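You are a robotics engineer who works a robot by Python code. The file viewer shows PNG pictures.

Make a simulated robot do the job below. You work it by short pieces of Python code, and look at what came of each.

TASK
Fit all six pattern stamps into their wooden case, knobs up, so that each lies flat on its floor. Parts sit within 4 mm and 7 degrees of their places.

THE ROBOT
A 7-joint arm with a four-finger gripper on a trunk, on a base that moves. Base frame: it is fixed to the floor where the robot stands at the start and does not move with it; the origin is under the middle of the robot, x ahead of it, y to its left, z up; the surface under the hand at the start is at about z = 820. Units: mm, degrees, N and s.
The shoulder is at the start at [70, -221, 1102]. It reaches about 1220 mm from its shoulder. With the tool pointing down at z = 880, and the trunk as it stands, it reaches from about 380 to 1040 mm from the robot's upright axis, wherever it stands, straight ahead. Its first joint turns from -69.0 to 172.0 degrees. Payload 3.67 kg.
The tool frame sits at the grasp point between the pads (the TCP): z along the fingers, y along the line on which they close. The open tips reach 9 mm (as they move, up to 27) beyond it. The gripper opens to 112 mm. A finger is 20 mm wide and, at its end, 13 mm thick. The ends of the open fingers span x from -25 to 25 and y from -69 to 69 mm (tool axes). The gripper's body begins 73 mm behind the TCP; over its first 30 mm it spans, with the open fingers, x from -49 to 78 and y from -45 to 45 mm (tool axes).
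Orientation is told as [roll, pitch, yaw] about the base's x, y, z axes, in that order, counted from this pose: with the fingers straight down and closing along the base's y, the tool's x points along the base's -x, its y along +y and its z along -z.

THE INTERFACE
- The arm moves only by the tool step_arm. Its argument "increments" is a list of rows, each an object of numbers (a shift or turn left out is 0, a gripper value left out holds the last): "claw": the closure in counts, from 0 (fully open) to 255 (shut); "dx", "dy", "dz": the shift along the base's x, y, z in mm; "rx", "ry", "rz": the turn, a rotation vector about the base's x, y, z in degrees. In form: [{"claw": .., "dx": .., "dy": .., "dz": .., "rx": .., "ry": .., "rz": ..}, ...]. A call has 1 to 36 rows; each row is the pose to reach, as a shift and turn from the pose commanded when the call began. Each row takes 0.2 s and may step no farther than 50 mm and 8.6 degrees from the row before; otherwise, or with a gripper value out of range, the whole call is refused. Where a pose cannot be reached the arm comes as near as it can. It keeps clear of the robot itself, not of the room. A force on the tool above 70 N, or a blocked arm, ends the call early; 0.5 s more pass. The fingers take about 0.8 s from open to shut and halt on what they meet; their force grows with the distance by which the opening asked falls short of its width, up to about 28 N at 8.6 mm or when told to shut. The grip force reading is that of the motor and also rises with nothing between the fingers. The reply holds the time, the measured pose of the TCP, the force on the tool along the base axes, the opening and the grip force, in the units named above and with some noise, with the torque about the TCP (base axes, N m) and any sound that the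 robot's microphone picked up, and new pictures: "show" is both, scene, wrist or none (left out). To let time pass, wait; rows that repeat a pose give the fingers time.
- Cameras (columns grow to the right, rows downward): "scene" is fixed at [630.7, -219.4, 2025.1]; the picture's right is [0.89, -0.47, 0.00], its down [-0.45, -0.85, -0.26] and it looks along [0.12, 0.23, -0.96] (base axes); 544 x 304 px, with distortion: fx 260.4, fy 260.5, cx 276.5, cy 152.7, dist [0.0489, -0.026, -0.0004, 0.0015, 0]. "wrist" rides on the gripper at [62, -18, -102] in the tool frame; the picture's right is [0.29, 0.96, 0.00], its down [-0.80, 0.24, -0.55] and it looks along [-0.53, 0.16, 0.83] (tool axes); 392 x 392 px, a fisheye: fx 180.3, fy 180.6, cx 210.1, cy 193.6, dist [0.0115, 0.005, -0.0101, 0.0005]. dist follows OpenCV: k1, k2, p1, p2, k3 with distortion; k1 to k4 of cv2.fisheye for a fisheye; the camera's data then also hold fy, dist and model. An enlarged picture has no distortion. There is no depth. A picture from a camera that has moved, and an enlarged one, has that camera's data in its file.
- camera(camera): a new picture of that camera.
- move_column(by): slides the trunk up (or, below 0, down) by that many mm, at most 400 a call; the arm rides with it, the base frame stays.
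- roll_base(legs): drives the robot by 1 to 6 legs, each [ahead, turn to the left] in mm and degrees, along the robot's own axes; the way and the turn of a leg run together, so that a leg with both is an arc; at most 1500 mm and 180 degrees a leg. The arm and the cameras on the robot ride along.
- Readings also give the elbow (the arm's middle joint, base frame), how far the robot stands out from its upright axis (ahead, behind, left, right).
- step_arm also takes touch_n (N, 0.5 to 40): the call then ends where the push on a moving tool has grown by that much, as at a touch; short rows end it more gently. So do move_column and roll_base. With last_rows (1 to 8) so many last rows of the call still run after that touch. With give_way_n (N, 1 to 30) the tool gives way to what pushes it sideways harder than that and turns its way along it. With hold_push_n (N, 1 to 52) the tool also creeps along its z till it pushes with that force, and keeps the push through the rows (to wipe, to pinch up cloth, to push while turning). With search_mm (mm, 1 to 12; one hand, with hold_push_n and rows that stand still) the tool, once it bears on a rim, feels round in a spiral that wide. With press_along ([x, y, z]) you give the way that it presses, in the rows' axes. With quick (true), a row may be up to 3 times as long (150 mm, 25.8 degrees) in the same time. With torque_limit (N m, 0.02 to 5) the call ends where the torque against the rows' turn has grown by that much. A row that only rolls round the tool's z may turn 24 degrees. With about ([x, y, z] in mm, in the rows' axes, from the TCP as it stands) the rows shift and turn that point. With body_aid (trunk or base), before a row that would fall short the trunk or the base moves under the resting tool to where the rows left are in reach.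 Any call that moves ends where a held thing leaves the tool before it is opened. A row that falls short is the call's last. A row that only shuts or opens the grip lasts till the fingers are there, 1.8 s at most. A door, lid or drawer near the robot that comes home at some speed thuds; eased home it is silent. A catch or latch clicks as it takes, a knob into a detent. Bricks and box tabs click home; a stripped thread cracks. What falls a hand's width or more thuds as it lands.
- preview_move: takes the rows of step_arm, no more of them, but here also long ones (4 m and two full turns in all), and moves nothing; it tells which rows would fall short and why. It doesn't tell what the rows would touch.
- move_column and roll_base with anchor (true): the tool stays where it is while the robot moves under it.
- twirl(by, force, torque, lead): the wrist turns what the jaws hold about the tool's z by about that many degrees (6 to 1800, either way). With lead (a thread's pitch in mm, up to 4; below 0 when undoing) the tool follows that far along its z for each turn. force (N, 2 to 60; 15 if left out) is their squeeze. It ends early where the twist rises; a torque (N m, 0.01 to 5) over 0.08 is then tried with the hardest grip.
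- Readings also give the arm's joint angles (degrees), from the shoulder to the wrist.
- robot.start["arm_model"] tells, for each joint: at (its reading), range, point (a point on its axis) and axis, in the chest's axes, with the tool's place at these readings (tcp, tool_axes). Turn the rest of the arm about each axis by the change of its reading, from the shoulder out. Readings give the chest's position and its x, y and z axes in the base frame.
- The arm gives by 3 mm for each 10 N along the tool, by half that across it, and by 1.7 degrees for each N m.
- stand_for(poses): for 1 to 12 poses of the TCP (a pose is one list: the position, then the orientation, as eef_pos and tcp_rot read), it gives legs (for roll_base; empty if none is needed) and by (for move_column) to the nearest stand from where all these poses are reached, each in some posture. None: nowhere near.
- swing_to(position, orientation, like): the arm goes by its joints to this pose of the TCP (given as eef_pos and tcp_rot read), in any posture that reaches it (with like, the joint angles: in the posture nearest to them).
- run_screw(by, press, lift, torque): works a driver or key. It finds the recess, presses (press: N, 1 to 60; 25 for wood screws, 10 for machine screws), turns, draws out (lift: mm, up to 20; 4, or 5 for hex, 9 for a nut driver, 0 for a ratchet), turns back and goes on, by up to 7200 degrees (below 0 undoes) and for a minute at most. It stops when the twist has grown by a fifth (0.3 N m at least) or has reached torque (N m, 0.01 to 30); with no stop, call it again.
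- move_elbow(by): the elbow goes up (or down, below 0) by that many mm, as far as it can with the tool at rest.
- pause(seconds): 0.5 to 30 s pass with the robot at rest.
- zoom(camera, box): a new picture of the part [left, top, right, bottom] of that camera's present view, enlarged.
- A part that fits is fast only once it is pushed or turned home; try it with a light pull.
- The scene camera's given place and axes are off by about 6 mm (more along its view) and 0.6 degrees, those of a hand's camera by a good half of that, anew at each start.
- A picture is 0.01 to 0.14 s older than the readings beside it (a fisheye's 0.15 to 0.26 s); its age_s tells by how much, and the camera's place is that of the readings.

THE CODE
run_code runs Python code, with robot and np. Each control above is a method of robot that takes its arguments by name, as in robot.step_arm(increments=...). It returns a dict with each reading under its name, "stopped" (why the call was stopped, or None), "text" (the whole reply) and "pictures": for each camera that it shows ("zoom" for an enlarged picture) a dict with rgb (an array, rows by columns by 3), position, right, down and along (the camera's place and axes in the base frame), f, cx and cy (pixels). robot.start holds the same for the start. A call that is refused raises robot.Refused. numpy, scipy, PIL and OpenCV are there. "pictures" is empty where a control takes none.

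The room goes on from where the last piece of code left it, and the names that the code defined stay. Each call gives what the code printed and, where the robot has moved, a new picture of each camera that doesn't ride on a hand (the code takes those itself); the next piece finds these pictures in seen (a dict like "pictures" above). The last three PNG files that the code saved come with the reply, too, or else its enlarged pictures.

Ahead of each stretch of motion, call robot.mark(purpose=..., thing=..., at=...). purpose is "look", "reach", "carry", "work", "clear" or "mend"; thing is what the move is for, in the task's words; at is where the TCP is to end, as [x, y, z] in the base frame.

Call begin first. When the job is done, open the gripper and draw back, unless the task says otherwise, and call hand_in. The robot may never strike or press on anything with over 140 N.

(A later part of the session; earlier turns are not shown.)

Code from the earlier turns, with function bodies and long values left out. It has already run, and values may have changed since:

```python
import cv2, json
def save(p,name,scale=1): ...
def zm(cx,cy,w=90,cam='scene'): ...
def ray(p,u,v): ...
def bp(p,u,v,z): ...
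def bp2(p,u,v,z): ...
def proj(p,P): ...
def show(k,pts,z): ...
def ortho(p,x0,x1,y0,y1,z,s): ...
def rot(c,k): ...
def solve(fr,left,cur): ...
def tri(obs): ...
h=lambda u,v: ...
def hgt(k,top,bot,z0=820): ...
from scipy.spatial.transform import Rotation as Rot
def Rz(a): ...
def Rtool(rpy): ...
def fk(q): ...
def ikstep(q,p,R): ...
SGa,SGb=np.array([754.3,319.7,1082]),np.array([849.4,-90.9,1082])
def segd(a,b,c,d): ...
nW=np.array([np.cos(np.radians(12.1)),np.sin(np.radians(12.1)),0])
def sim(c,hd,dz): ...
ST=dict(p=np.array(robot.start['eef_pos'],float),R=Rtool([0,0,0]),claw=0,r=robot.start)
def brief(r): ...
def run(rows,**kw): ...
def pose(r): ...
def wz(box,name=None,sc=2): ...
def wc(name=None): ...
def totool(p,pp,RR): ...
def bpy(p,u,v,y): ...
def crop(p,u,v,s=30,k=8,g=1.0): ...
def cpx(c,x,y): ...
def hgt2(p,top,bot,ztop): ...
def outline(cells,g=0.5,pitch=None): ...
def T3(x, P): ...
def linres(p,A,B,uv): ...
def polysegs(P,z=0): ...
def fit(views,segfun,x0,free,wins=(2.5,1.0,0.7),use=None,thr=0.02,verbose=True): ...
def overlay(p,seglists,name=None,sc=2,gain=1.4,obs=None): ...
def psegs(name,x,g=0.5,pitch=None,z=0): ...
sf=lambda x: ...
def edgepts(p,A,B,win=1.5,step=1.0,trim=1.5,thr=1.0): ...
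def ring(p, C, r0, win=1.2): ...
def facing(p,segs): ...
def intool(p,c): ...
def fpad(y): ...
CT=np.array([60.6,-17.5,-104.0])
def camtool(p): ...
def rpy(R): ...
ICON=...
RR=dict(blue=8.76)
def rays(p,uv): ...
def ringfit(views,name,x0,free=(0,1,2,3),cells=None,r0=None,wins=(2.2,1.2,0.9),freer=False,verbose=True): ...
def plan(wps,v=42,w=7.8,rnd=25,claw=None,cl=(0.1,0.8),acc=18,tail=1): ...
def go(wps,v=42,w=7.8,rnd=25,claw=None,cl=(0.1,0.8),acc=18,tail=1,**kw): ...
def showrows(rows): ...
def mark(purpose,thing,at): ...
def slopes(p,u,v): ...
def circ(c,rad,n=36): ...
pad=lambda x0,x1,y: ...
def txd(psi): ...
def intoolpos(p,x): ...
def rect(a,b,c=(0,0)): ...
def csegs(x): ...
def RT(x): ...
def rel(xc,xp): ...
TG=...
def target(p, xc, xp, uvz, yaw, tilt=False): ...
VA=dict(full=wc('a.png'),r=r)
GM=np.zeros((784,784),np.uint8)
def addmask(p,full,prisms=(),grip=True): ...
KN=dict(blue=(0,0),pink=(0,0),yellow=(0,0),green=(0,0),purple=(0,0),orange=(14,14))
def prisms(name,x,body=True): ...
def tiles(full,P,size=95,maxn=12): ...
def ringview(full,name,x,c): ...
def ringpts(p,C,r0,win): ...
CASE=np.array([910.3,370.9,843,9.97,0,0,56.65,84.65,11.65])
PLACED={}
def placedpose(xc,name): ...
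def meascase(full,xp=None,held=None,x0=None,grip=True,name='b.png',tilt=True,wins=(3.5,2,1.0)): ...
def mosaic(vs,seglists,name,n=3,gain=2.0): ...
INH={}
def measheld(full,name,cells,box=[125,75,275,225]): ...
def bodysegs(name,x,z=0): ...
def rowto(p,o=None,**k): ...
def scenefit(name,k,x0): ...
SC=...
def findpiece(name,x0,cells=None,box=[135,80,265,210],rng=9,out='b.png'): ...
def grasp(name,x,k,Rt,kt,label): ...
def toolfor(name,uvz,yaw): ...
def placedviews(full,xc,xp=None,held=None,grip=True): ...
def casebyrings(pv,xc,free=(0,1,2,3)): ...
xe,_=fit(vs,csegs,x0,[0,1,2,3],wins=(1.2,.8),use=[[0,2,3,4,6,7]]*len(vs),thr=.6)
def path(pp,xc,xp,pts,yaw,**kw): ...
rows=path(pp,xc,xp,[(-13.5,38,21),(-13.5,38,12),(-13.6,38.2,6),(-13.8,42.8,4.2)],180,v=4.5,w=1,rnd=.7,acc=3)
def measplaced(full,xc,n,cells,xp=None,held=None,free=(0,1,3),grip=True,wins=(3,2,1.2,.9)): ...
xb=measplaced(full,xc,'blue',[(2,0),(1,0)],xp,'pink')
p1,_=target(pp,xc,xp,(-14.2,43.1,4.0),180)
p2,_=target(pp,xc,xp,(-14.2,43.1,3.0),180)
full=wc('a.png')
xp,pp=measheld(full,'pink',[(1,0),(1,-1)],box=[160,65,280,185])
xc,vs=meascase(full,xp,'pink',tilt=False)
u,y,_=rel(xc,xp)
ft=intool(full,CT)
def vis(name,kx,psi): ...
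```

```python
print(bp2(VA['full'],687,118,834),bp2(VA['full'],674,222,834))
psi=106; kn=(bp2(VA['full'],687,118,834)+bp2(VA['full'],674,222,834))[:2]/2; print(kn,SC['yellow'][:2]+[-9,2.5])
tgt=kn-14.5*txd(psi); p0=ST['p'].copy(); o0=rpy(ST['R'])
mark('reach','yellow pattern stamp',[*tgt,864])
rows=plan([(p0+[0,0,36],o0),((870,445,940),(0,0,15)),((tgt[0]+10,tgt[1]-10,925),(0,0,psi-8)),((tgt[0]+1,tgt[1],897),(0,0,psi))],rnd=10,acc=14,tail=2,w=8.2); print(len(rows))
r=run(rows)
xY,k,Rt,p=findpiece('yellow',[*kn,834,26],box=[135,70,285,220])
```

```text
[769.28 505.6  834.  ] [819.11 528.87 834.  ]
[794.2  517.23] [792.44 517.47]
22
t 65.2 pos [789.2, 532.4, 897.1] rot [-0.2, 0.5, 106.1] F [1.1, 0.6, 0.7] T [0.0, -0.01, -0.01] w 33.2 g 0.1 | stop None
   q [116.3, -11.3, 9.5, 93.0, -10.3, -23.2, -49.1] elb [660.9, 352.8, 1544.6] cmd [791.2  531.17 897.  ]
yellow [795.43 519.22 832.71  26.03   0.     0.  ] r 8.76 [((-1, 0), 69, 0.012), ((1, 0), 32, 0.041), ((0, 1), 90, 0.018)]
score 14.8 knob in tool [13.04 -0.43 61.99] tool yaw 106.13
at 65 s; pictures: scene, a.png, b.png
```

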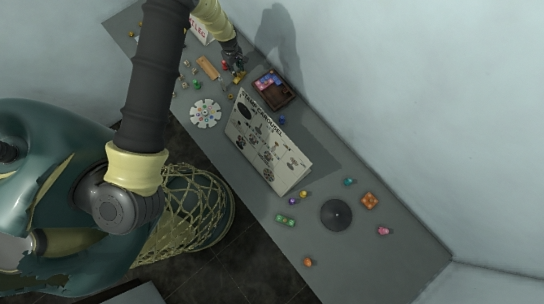

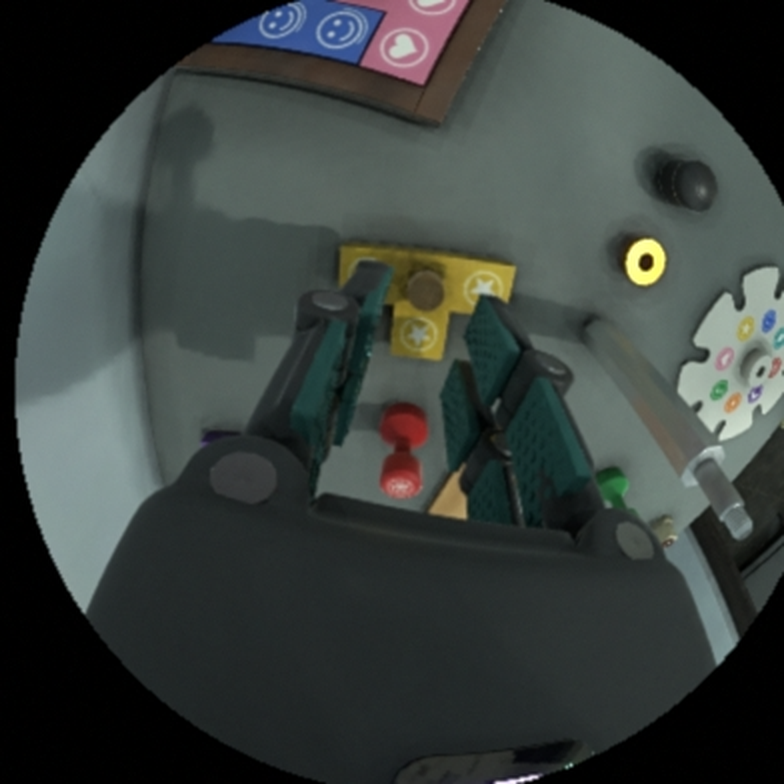

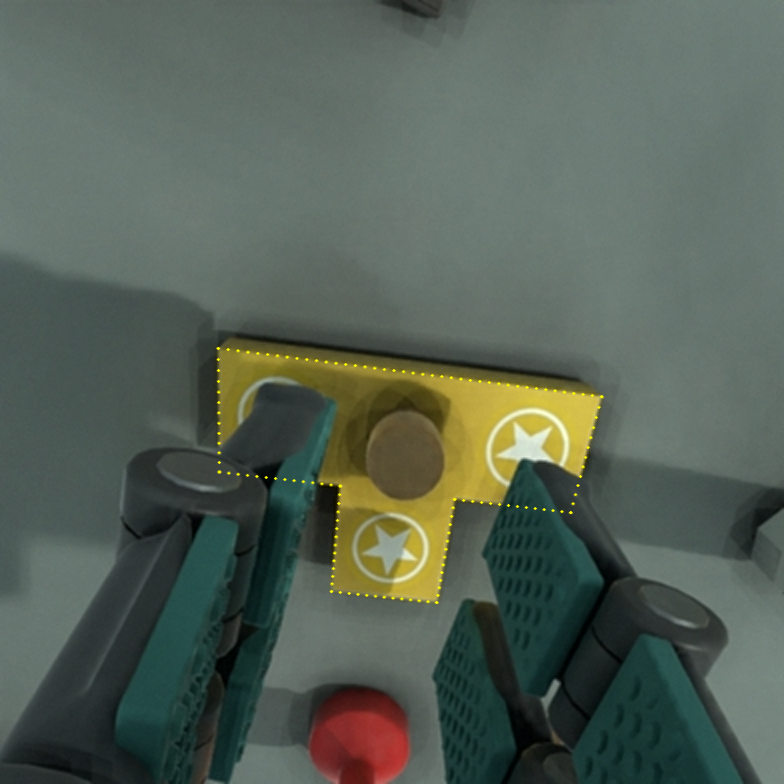

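```python
r=grasp('yellow',xY,k,Rt,(14.7,-.3,29.5),'yellow pattern stamp')
GM0=GM.copy(); GM[:]=0
cv2.fillPoly(GM,[np.array([(382,266),(420,270),(420,290),(452,283),(478,292),(495,312),(503,335),(541,349),(547,385),(586,455),(594,506),(662,517),(671,558),(726,660),(726,783),(0,783),(82,619),(127,517),(171,477),(207,431),(258,428),(327,323),(333,297),(368,294)],np.int32)],1)
full=wc('a.png'); xp,pp=measheld(full,'yellow',[(-1,0),(1,0)],box=[155,90,285,220]); overlay(pp,[bodysegs('yellow',xp)],'b.png');
```

```text
t 67.4 pos [789.3, 534.4, 863.4] rot [-0.2, 0.5, 106.0] F [-1.8, -0.4, 0.8] T [0.01, -0.07, -0.01] w 15.6 g 27.5 | stop None
   q [112.8, -11.9, 8.7, 90.8, -10.6, -22.0, -48.7] elb [663.8, 365.4, 1516.3] cmd [791.02 532.68 864.51]
yellow [795.68 519.07 834.21  26.13  -0.25   0.28] r 8.76 [((-1, 0), 54, 0.007), ((1, 0), 36, 0.007)]
   in tool (array([16.17, -0.11, 27.52]), np.float64(-79.89540907791573))
at 67 s; pictures: scene, a.png, b.png
```

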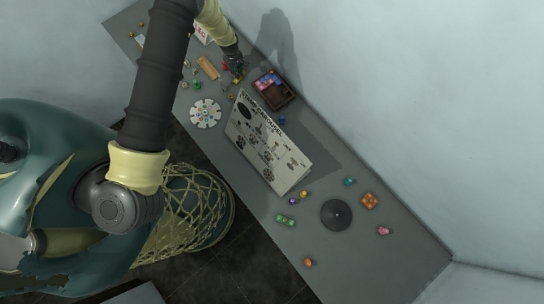

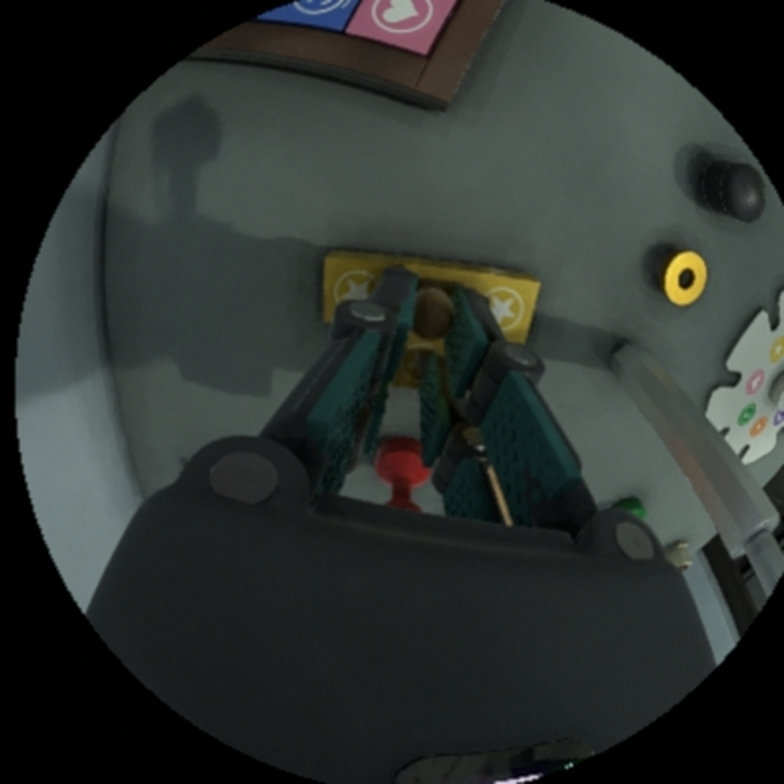

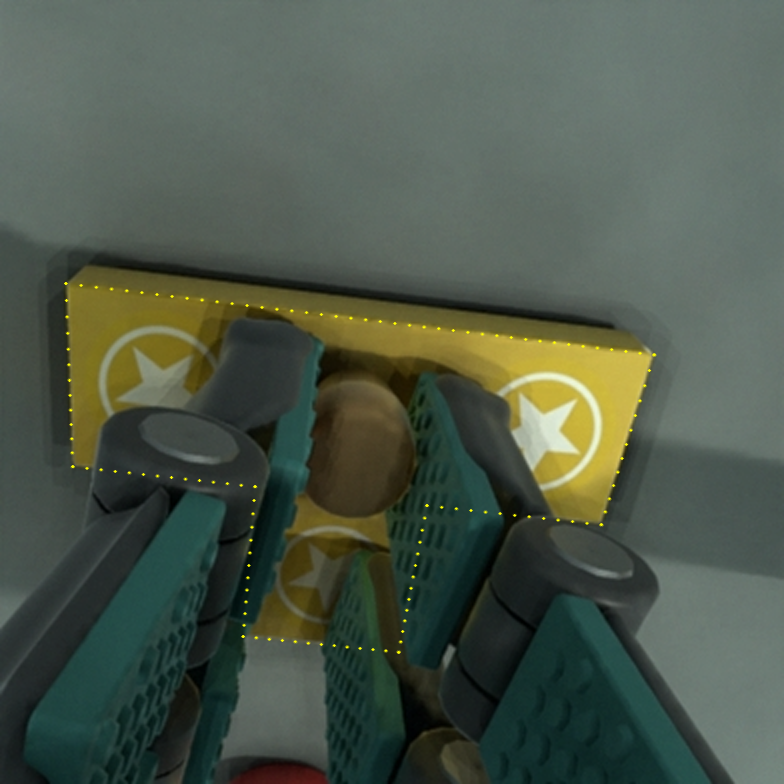

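```python
ph,psi=toolfor('yellow',(12,-13.9,27),-90); print(ph,psi)
mark('carry','yellow pattern stamp',toolfor('yellow',(14,-14,3.3),-90)[0])
p0=ST['p'].copy()
rows=plan([(p0+[2,-2,45],(0,0,104)),((835,480,935),(0,0,72)),(ph+[-14,14,38],(0.1,0.1,psi+8)),(ph+[1.5,-.5,0],(0.2,0.2,psi))],v=34,w=7.4,rnd=10,acc=10,tail=2); print(len(rows))
rows.append(dict(rows[-1]))
r=run(rows)
full=wc('a.png'); xp,pp=measheld(full,'yellow',[(-1,0),(1,0)],box=[155,90,285,220]); xc,vs=meascase(full,xp,'yellow',wins=(5,3,1.5,1)); print(rel(xc,xp))
xk=measplaced(full,xc,'pink',ICON['pink'],xp,'yellow')
mosaic(vs,[csegs(xc),bodysegs('yellow',xp),bodysegs('blue',placedpose(xc,'blue'),3.3),bodysegs('pink',xk)],'b.png')
```

```text
[941.49 359.72 896.88] -0.37448399308263447
21
t 72.0 pos [941.1, 359.5, 895.7] rot [0.3, 0.3, -0.1] F [0.8, -0.2, 0.0] T [-0.01, -0.01, 0.0] w 15.6 g 28.3 | stop None
   q [114.5, -5.6, -10.7, 91.5, 29.0, -26.4, 7.5] elb [706.3, 308.0, 1536.2] cmd [942.99 359.22 896.88]
yellow [925.14 359.76 868.38 -80.02   0.78   0.05] r 8.76 [((-1, 0), 54, 0.008), ((1, 0), 35, 0.008)]
   in tool (array([16.19, -0.1 , 27.53]), np.float64(-79.90939779784065))
case [912.2  371.85 843.38   9.9    0.17   0.24] 0:n246 +0.0 1:n23 -1.6 2:n141 -1.0 3:n302 +0.0 4:n282 -0.0 5:n41 -0.2 6:n182 +0.2 7:n327 -0.0
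(array([ 10.59, -14.04,  25.09]), np.float64(-89.91486003357124), array([ 0.57, -0.29]))
pink [ 891.55  411.64  846.94 -170.01    0.17    0.24] r 8.76 [((-1, 0), 65, 0.07), ((1, 0), 90, 0.039), ((1, -1), 90, 0.017), ((1, 0), 90, 0.018), ((1, -1), 90, 0.033)]
    pink (array([-13.52,  42.76,   3.35]), np.float64(-179.90115754740634), array([0., 0.]))
at 72 s; pictures: scene, a.png, b.png
```

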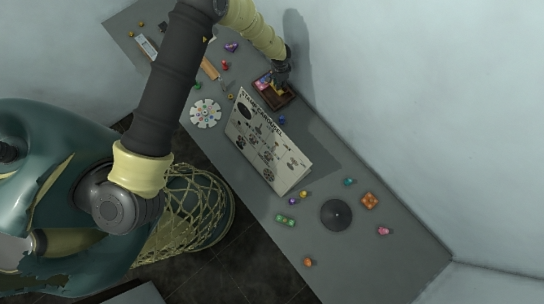

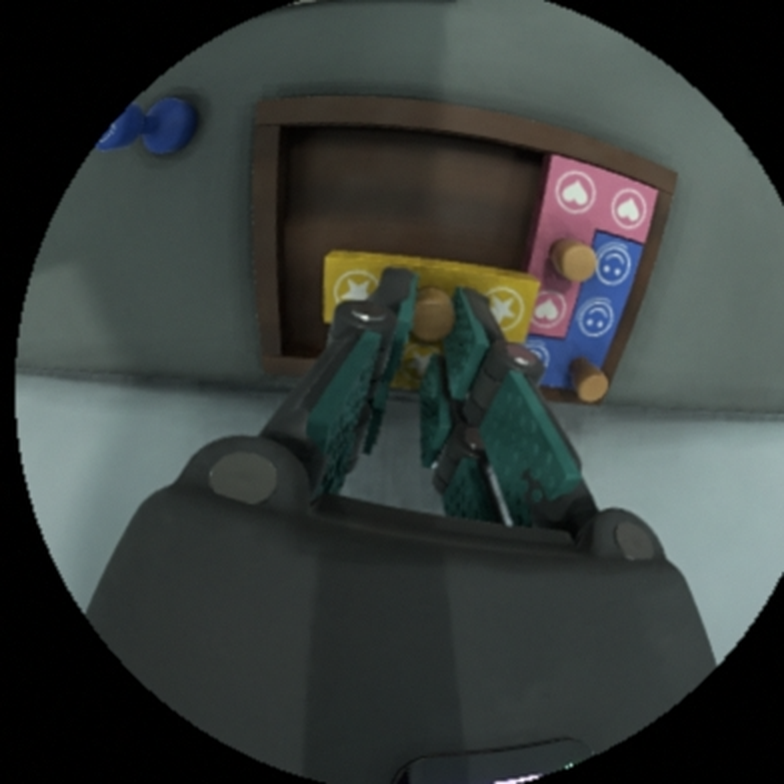

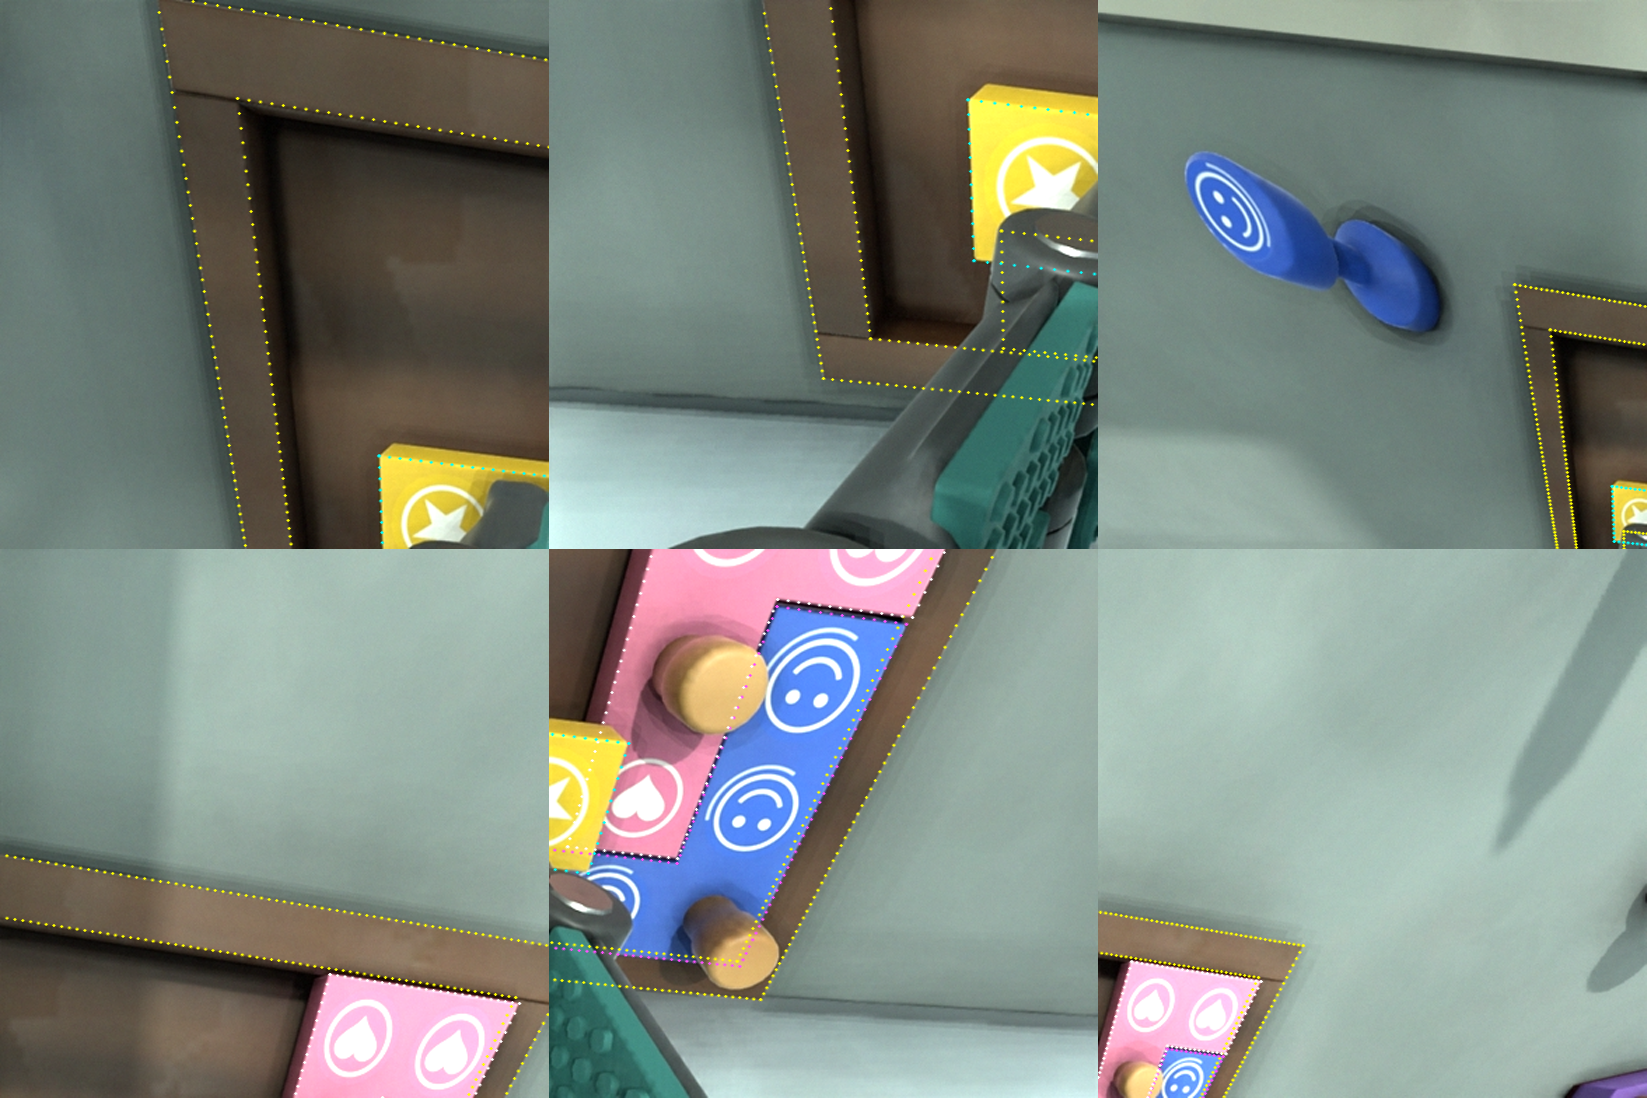

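```python
xb=measplaced(full,xc,'blue',[(2,0),(1,0)],xp,'yellow'); u,y,_=rel(xc,xb); PLACED['blue']=(u[0],u[1],y); u,y,_=rel(xc,xk); PLACED['pink']=(u[0],u[1],y); CASE[:6]=xc[:6]
vb=PLACED['blue'][1]-69.5; print('slot',-28.3,vb,'centre',(vb-28.3)/2)
vc=(vb-28.3)/2
rows=path(pp,xc,xp,[(11.5,vc,21),(11.5,vc,12),(12,vc,7),(14.6,vc-.3,4.4)],-90,v=4.5,w=1,rnd=.7,acc=3); print(len(rows))
r=run(rows,touch_n=5)
full=wc('a.png'); xp,pp=measheld(full,'yellow',[(-1,0),(1,0)],box=[155,90,285,220]); xc,vs=meascase(full,xp,'yellow'); print(rel(xc,xp))
mosaic(vs,[csegs(xc),bodysegs('yellow',xp)],'b.png')
```

```text
blue [942.41 448.29 846.84 189.57   0.17   0.24] r 8.76 [((2, 0), 88, 0.032), ((1, 0), 90, 0.036), ((2, 0), 90, 0.032), ((1, 0), 90, 0.029)]
    blue (array([42.89, 70.12,  3.35]), np.float64(179.67851033515194), array([-0.,  0.]))
slot -28.3 0.6239407956747556 centre -13.838029602162623
8
t 73.8 pos [945.0, 362.1, 876.0] rot [0.3, 0.4, -0.1] F [0.2, -0.4, -0.2] T [-0.01, 0.04, 0.0] w 15.6 g 27.2 | stop None
   q [112.2, -5.4, -10.7, 89.6, 28.9, -26.2, 7.8] elb [713.0, 311.4, 1515.9] cmd [946.87 359.85 876.18]
yellow [928.48 360.61 846.93 -80.09   0.51  -0.08] r 8.76 [((-1, 0), 54, 0.005), ((1, 0), 35, 0.004)]
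   in tool (array([16.12, -0.11, 27.56]), np.float64(-79.97770413615918))
case [912.28 370.82 842.13   9.88   0.09   0.25] 0:n148 +0.1 1:n27 -1.4 2:n89 -0.6 3:n255 -0.0 4:n161 -0.2 5:n35 -0.0 6:n135 +0.0 7:n271 +0.1
(array([ 14.19, -12.83,   4.88]), np.float64(-89.97016137369525), array([ 0.36, -0.4 ]))
at 74 s; pictures: scene, a.png, b.png
```

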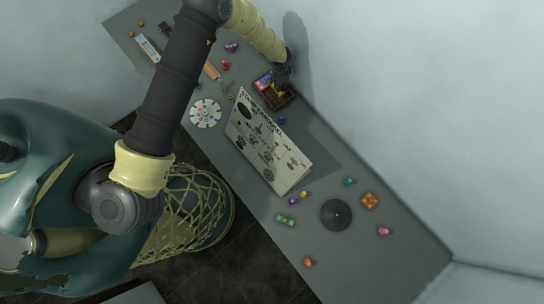

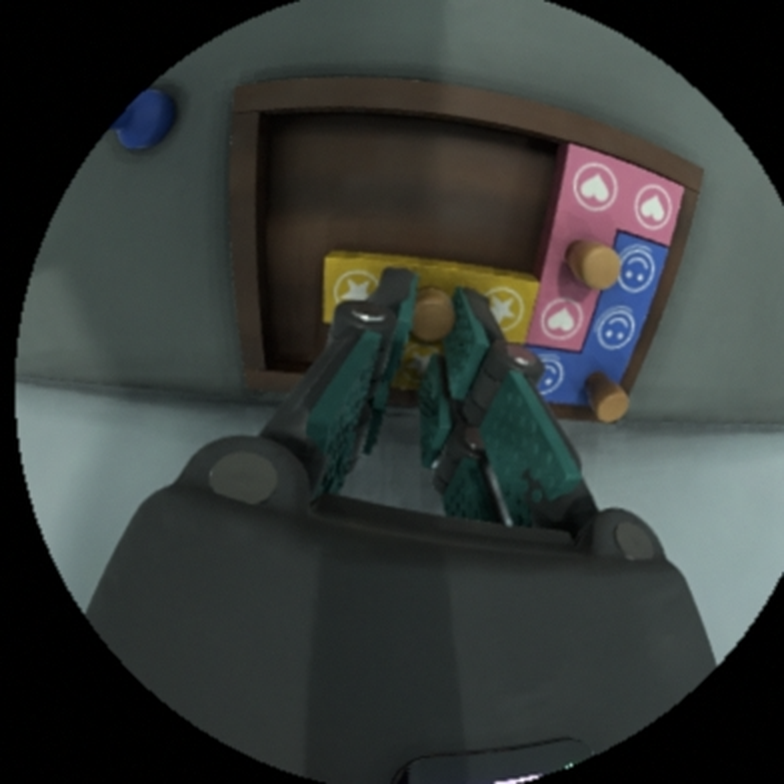

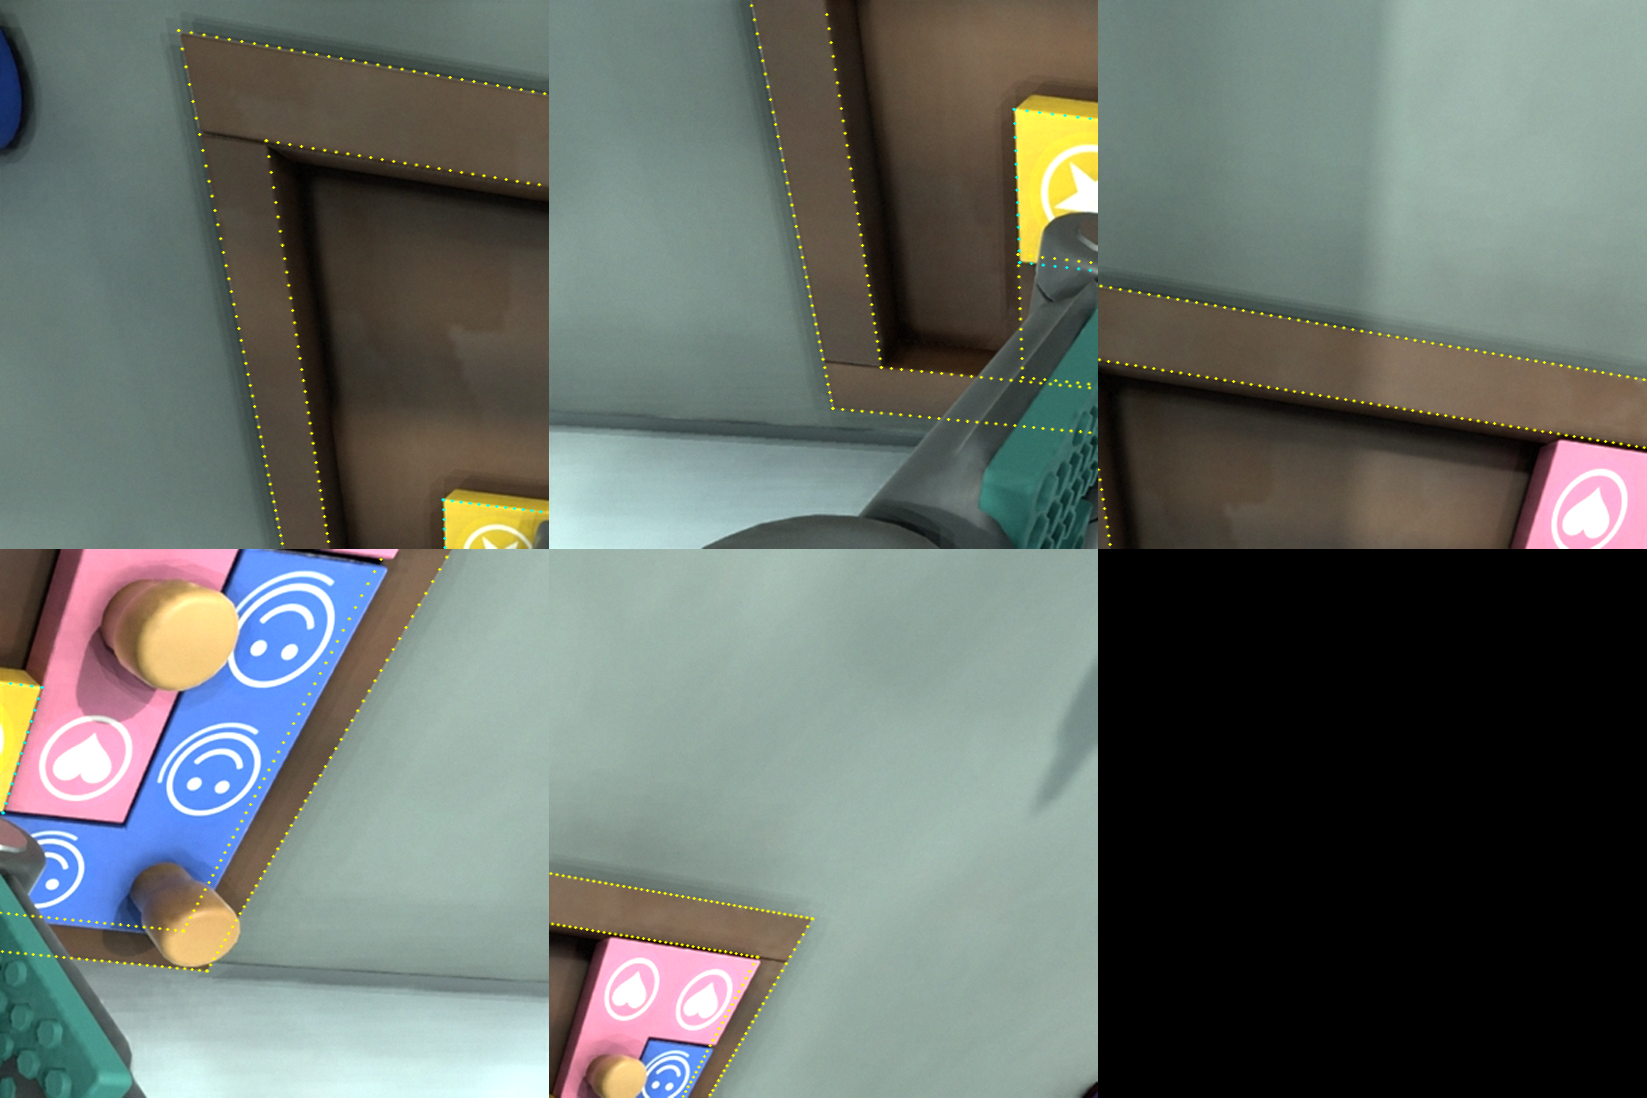

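```python
p1,_=target(pp,xc,xp,(15.0,-13.0,4.3),-90)
r=run([rowto(p1)])
mark('clear','yellow pattern stamp',ST['p']+[0,0,34])
r=run([dict(claw=205,dz=.5),dict(claw=178,dz=2.0)])
full=wc('a.png'); p=wz([135,80,285,230]); 
xq=ringfit([p],'yellow',np.r_[T3(xc[:6],[14.6,-13,3.3]),xc[3]-90,xc[4:6]],wins=(2.5,1.5,.9)); xc,vs=meascase(full,xq,'yellow'); print(rel(xc,xq))
u,y,_=rel(xc,xq); PLACED['yellow']=(u[0],u[1],y); CASE[:6]=xc[:6]
```

```text
t 74.4 pos [946.7, 360.4, 875.2] rot [0.3, 0.5, -0.1] F [-1.2, 0.5, 1.2] T [0.01, 0.09, 0.01] w 15.6 g 27.5 | stop None
   q [112.1, -5.3, -10.7, 89.4, 28.9, -26.3, 7.8] elb [715.7, 308.9, 1516.5] cmd [947.7  359.81 875.59]
t 75.8 pos [946.7, 362.5, 876.6] rot [0.2, 0.6, -0.1] F [-0.9, 0.1, -0.5] T [0.03, 0.0, 0.0] w 34.0 g 0.0 | stop None
   q [112.2, -5.4, -10.7, 89.4, 28.8, -26.5, 7.8] elb [715.4, 309.7, 1516.1] cmd [947.7  359.81 877.59]
yellow [928.44 360.33 847.29 -80.08   0.09   0.25] r 8.76 [((-1, 0), 46, 0.014), ((1, 0), 22, 0.028), ((0, 1), 89, 0.015)]
case [911.61 371.33 843.84   9.9    0.15   0.15] 0:n135 +0.0 1:n25 -0.5 2:n93 -0.7 3:n259 +0.0 4:n158 -0.2 5:n39 -0.1 6:n143 +0.1 7:n275 -0.0
(array([ 14.68, -13.72,   3.52]), np.float64(-89.98263542163384), array([-0.04,  0.11]))
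at 76 s; pictures: scene, a.png
```

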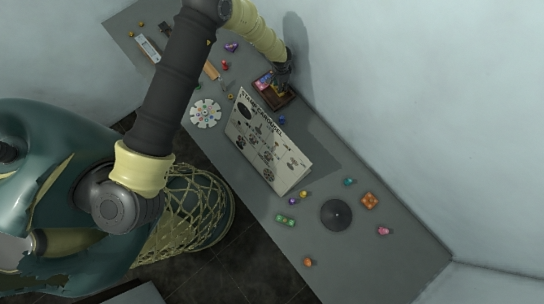

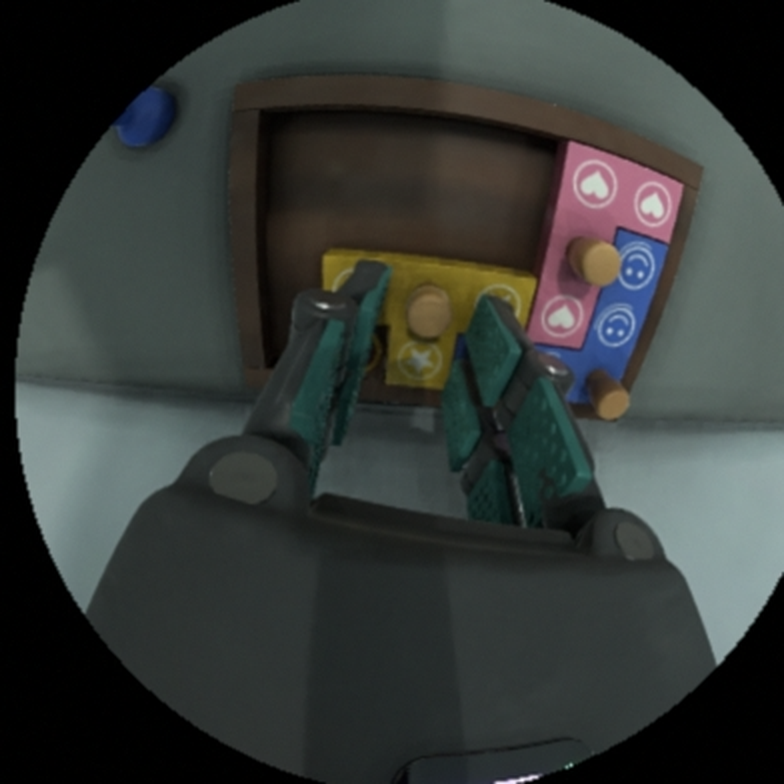

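```python
def simrows(rows,verbose=True):
    r=ST['r']; ch=np.array(r['chest position']); Rc=Rz(r['robot x, y, heading'][2]); q=np.array(r['joint angles']); mn=1e9; mh=1e9; mw=1e9
    for i,x in enumerate(rows):
        p=ST['p']+[x['dx'],x['dy'],x['dz']]; R=Rot.from_rotvec(np.radians([x['rx'],x['ry'],x['rz']])).as_matrix()@ST['R']
        q,e=ikstep(q,Rc.T@(p-ch),Rc.T@R); pts=fk(q)[2]@Rc.T+ch; c=segd(pts[3],pts[5],SGa,SGb); mn=min(mn,c)
        # hand box against the sign's edges
        E=np.vstack([np.linspace(SGa,SGb,60),np.linspace(SGb,[703,-123,822],40),np.linspace(SGa,[606,285,822],40)]); L_=(E-p)@R
        dd=np.linalg.norm(np.maximum(0,np.maximum([-49,-48,-265]-L_,L_-[80,48,45])),axis=1).min(); mh=min(mh,dd)
        cor=np.array([p+R@[a,b,-80] for a in(-49,78) for b in(-45,45)]); w=1069-(cor@nW).max(); mw=min(mw,w)
        if verbose and (i%3==0 or i==len(rows)-1): print(i,p.round(0),'yaw %.0f'%rpy(R)[2],q.round(0),'arm %.0f hand %.0f wall %.0f e%.3f'%(c,dd,w,e))
    print('rows',len(rows),'min forearm axis %.0f, hand-sign %.0f, wall %.0f'%(mn,mh,mw))
kn=np.array([667.,-220.]); psi=-48; tgt=kn-14.7*txd(psi); p0=ST['p'].copy(); o0=rpy(ST['R'])
rows=plan([(p0+[0,0,38],o0),((935,290,955),(0,0,0)),((980,-10,960),(0,0,-8)),((955,-165,960),(0,0,-20)),((860,-235,960),(0,0,-32)),((720,-238,945),(0,0,-46)),((tgt[0]+1,tgt[1],900),(0,0,psi))],v=45,rnd=14,acc=14,tail=2)
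rows.append(dict(rows[-1])); simrows(rows); print(robot.preview_move(increments=rows)['text'])
```

```text
0 [948. 360. 884.] yaw -0 [113.  -5. -11.  90.  29. -27.   8.] arm 183 hand 109 wall 9 e0.000
3 [938. 304. 947.] yaw -0 [121.  -2. -12.  99.  27. -25.   4.] arm 195 hand 86 wall 31 e0.000
6 [952. 178. 957.] yaw -3 [124.   8. -16. 104.  25. -22.  -2.] arm 187 hand 70 wall 42 e0.000
9 [971.  50. 959.] yaw -6 [126.  18. -22. 104.  22. -22.  -8.] arm 180 hand 59 wall 48 e0.000
12 [969. -77. 960.] yaw -13 [129.  27. -29. 104.  21. -22. -11.] arm 156 hand 33 wall 74 e0.000
15 [ 923. -189.  960.] yaw -24 [134.  35. -38. 107.  22. -19. -13.] arm 158 hand 29 wall 140 e0.000
18 [ 809. -236.  955.] yaw -37 [144.  40. -46. 119.  25. -10. -13.] arm 178 hand 41 wall 261 e0.000
21 [ 701. -235.  924.] yaw -47 [152.  49. -53. 130.  27.   4. -13.] arm 216 hand 52 wall 369 e0.000
24 [ 678. -231.  900.] yaw -48 [153.  53. -53. 131.  26.   9. -13.] arm 225 hand 53 wall 391 e0.000
26 [ 678. -231.  900.] yaw -48 [153.  53. -53. 131.  26.   9. -13.] arm 225 hand 53 wall 391 e0.000
rows 27 min forearm axis 153, hand-sign 29, wall 9
every row is in reach
at 76 s; pictures: scene
```

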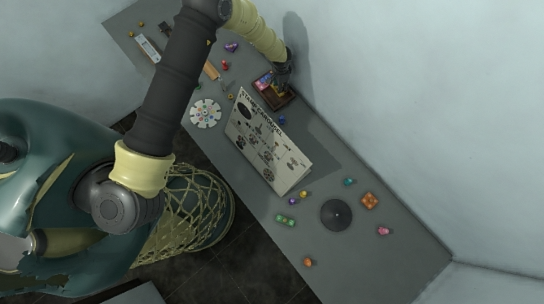

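```python
rows=plan([(p0+[0,0,38],o0),((935,290,955),(0,0,0)),((990,-20,960),(0,0,-8)),((968,-172,960),(0,0,-20)),((865,-245,960),(0,0,-32)),((720,-240,945),(0,0,-46)),((tgt[0]+1,tgt[1],900),(0,0,psi))],v=45,rnd=14,acc=14,tail=2)
rows.append(dict(rows[-1])); simrows(rows,False)
mark('reach','green pattern stamp',[*tgt,864])
r=run(rows)
xG,k,Rt,p=findpiece('green',[*kn,834,-48],box=[150,70,290,210])
```

```text
rows 27 min forearm axis 164, hand-sign 40, wall 9
t 81.5 pos [676.9, -230.2, 899.2] rot [0.0, 0.3, -47.6] F [-0.5, 1.3, -0.1] T [0.01, 0.02, 0.02] w 34.0 g 0.1 | stop None
   q [152.7, 52.9, -52.9, 131.0, 24.1, 9.0, -11.6] elb [687.2, -273.6, 1601.0] cmd [ 677.84 -230.92  900.  ]
green [ 665.42 -218.72  833.57  -47.92    0.      0.  ] r 8.76 [((-1, 0), 90, 0.016), ((1, 0), 90, 0.032)]
score 24.7 knob in tool [15.78 -0.35 65.15] tool yaw -47.56
at 81 s; pictures: scene, a.png, b.png
```

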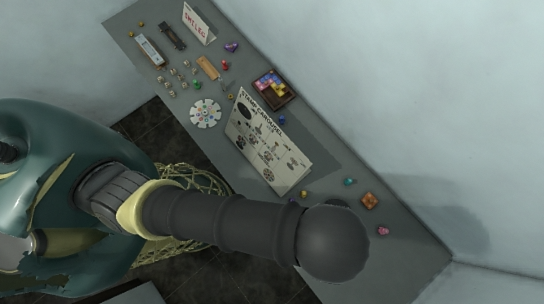

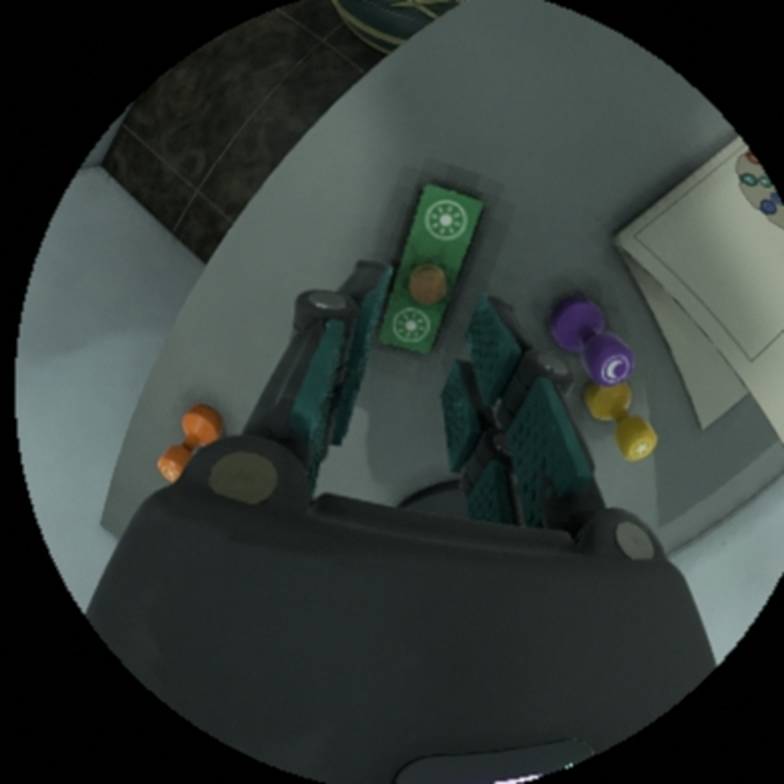

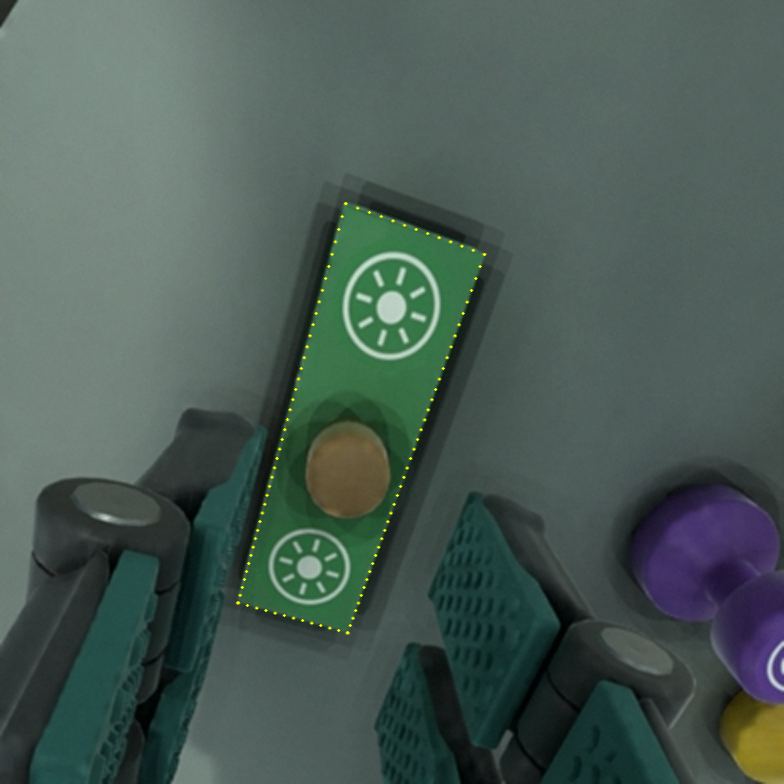

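```python
r=grasp('green',xG,k,Rt,(14.7,-.3,30),'green pattern stamp')
def measgreen(full):
    p=wz([170,75,270,195]); pt,Rt=camtool(p); k,dy=INH['green']; x=np.r_[pt+Rt@k,rpy(Rt)[2]+dy,0,0]
    x=ringfit([p],'green',x,wins=(2,1.2,.9),verbose=False); x=ringfit([p],'green',x,free=range(6),wins=(.9,))
    INH['green']=(Rt.T@(x[:3]-pt),x[3]-rpy(Rt)[2]); print('   in tool',INH['green']); return x,p
full=wc('a.png'); xp,pp=measgreen(full); overlay(pp,[bodysegs('green',xp)],'b.png',gain=2);
```

```text
t 83.9 pos [674.8, -228.9, 864.6] rot [-0.2, 0.4, -47.7] F [-1.0, -0.4, 0.3] T [-0.01, -0.01, 0.0] w 15.7 g 27.7 | stop None
   q [150.3, 57.5, -50.3, 128.7, 26.3, 11.5, -14.8] elb [693.2, -296.6, 1559.8] cmd [ 676.93 -230.14  864.85]
green [ 664.84 -219.02  834.5   -48.04    0.1    -0.07] r 8.76 [((-1, 0), 90, 0.005), ((1, 0), 40, 0.034)]
   in tool (array([13.77, -0.07, 28.7 ]), np.float64(-0.42323035234442585))
at 84 s; pictures: scene, a.png, b.png
```

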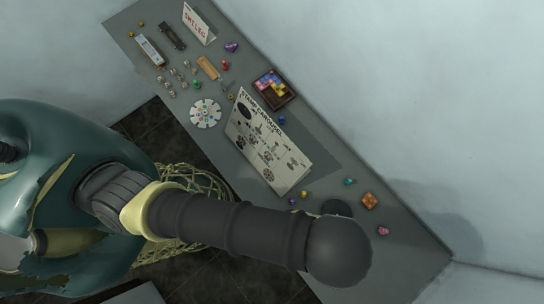

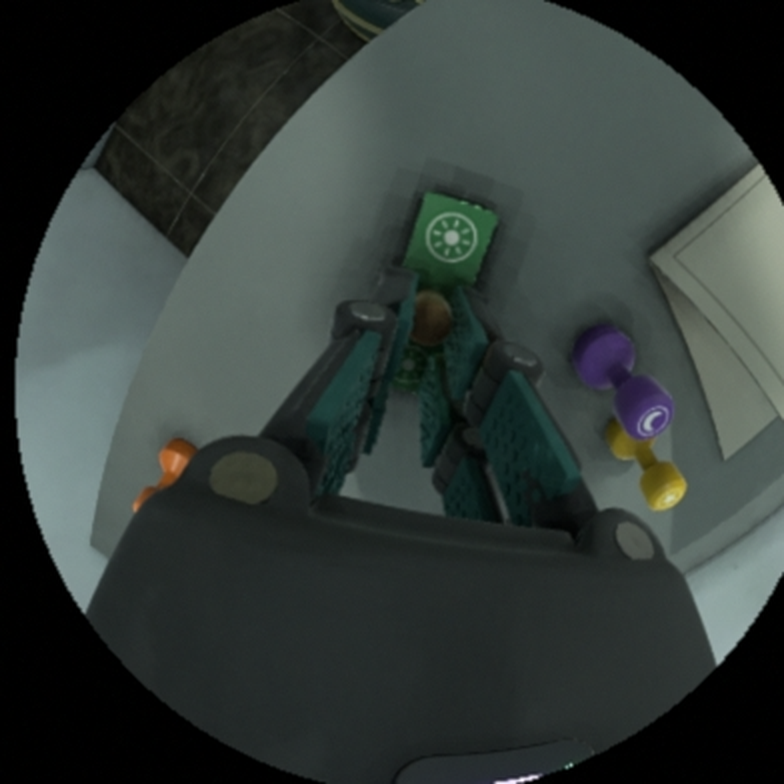

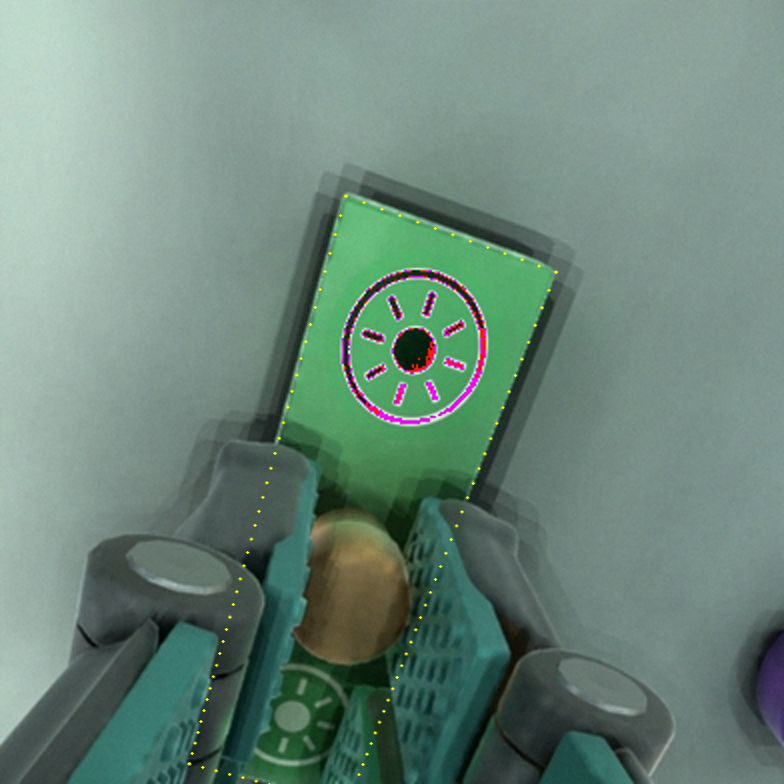

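```python
ph,psi=toolfor('green',(12,-70,27),0); print(ph,psi)
mark('carry','green pattern stamp',toolfor('green',(14,-70,3.3),0)[0])
p0=ST['p'].copy()
rows=plan([(p0+[0,-2,50],(0,0,-47)),((720,-243,958),(0,0,-44)),((865,-247,962),(0,0,-30)),((968,-172,962),(0,0,-15)),((990,-20,962),(0,0,-2)),((945,235,955),(0.2,0.2,psi)),(ph+[1,-8,22],(0.2,0.2,psi)),(ph+[1.5,-.5,0],(0.2,0.2,psi))],v=40,rnd=13,acc=11,tail=2)
rows.append(dict(rows[-1])); simrows(rows,False)
r=run(rows)
full=wc('a.png'); xp,pp=measgreen(full); xc,vs=meascase(full,xp,'green',wins=(5,3,1.5,1)); print(rel(xc,xp))
pv=placedviews(full,xc,xp,'green'); xr=casebyrings(pv,xc,free=range(6)); print(rel(xr,xp))
mosaic(vs,[csegs(xc),bodysegs('green',xp),bodysegs('yellow',placedpose(xc,'yellow'),3.3)],'b.png')
```

```text
[949.   306.97 899.54] 10.323547370224674
rows 29 min forearm axis 164, hand-sign 43, wall 25
t 89.7 pos [950.4, 307.6, 899.3] rot [0.2, 0.5, 10.4] F [-0.4, 0.1, 0.5] T [0.0, -0.02, -0.02] w 15.7 g 27.7 | stop None
   q [115.8, -0.1, -10.2, 94.3, 23.8, -24.2, -3.7] elb [731.4, 266.0, 1546.7] cmd [950.5  306.47 899.54]
green [936.18 304.44 869.19  10.07   0.57   0.12] r 8.76 [((-1, 0), 90, 0.011), ((1, 0), 42, 0.037)]
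   in tool (array([13.74, -0.09, 28.71]), np.float64(-0.4479419748618856))
case [913.34 371.88 843.27  10.08  -0.79   0.1 ] 0:n76 +0.5 1:n47 -0.4 2:n105 +0.4 3:n298 -0.1 4:n137 -0.2 5:n49 +0.3 6:n147 -0.0 7:n293 +0.1
(array([ 10.58, -70.74,  25.02]), np.float64(-0.006438316219879995), array([ 1.35, -0.22]))
by rings [913.34 372.12 841.76  10.34   0.44   0.06] [('blue', (2, 0), 58, 0.04), ('blue', (1, 0), 90, 0.03), ('blue', (0, 1), 90, 0.02), ('blue', (0, 2), 54, 0.03), ('pink', (-1, 0), 90, 0.23), ('pink', (1, 0), 90, 0.03), ('pink', (1, -1), 90, 0.05), ('yellow', (-1, 0), 88, 0.09)]
(array([ 10.33, -70.46,  27.97]), np.float64(-0.26198292646882465), array([0.14, 0.04]))
at 90 s; pictures: scene, a.png, b.png
```

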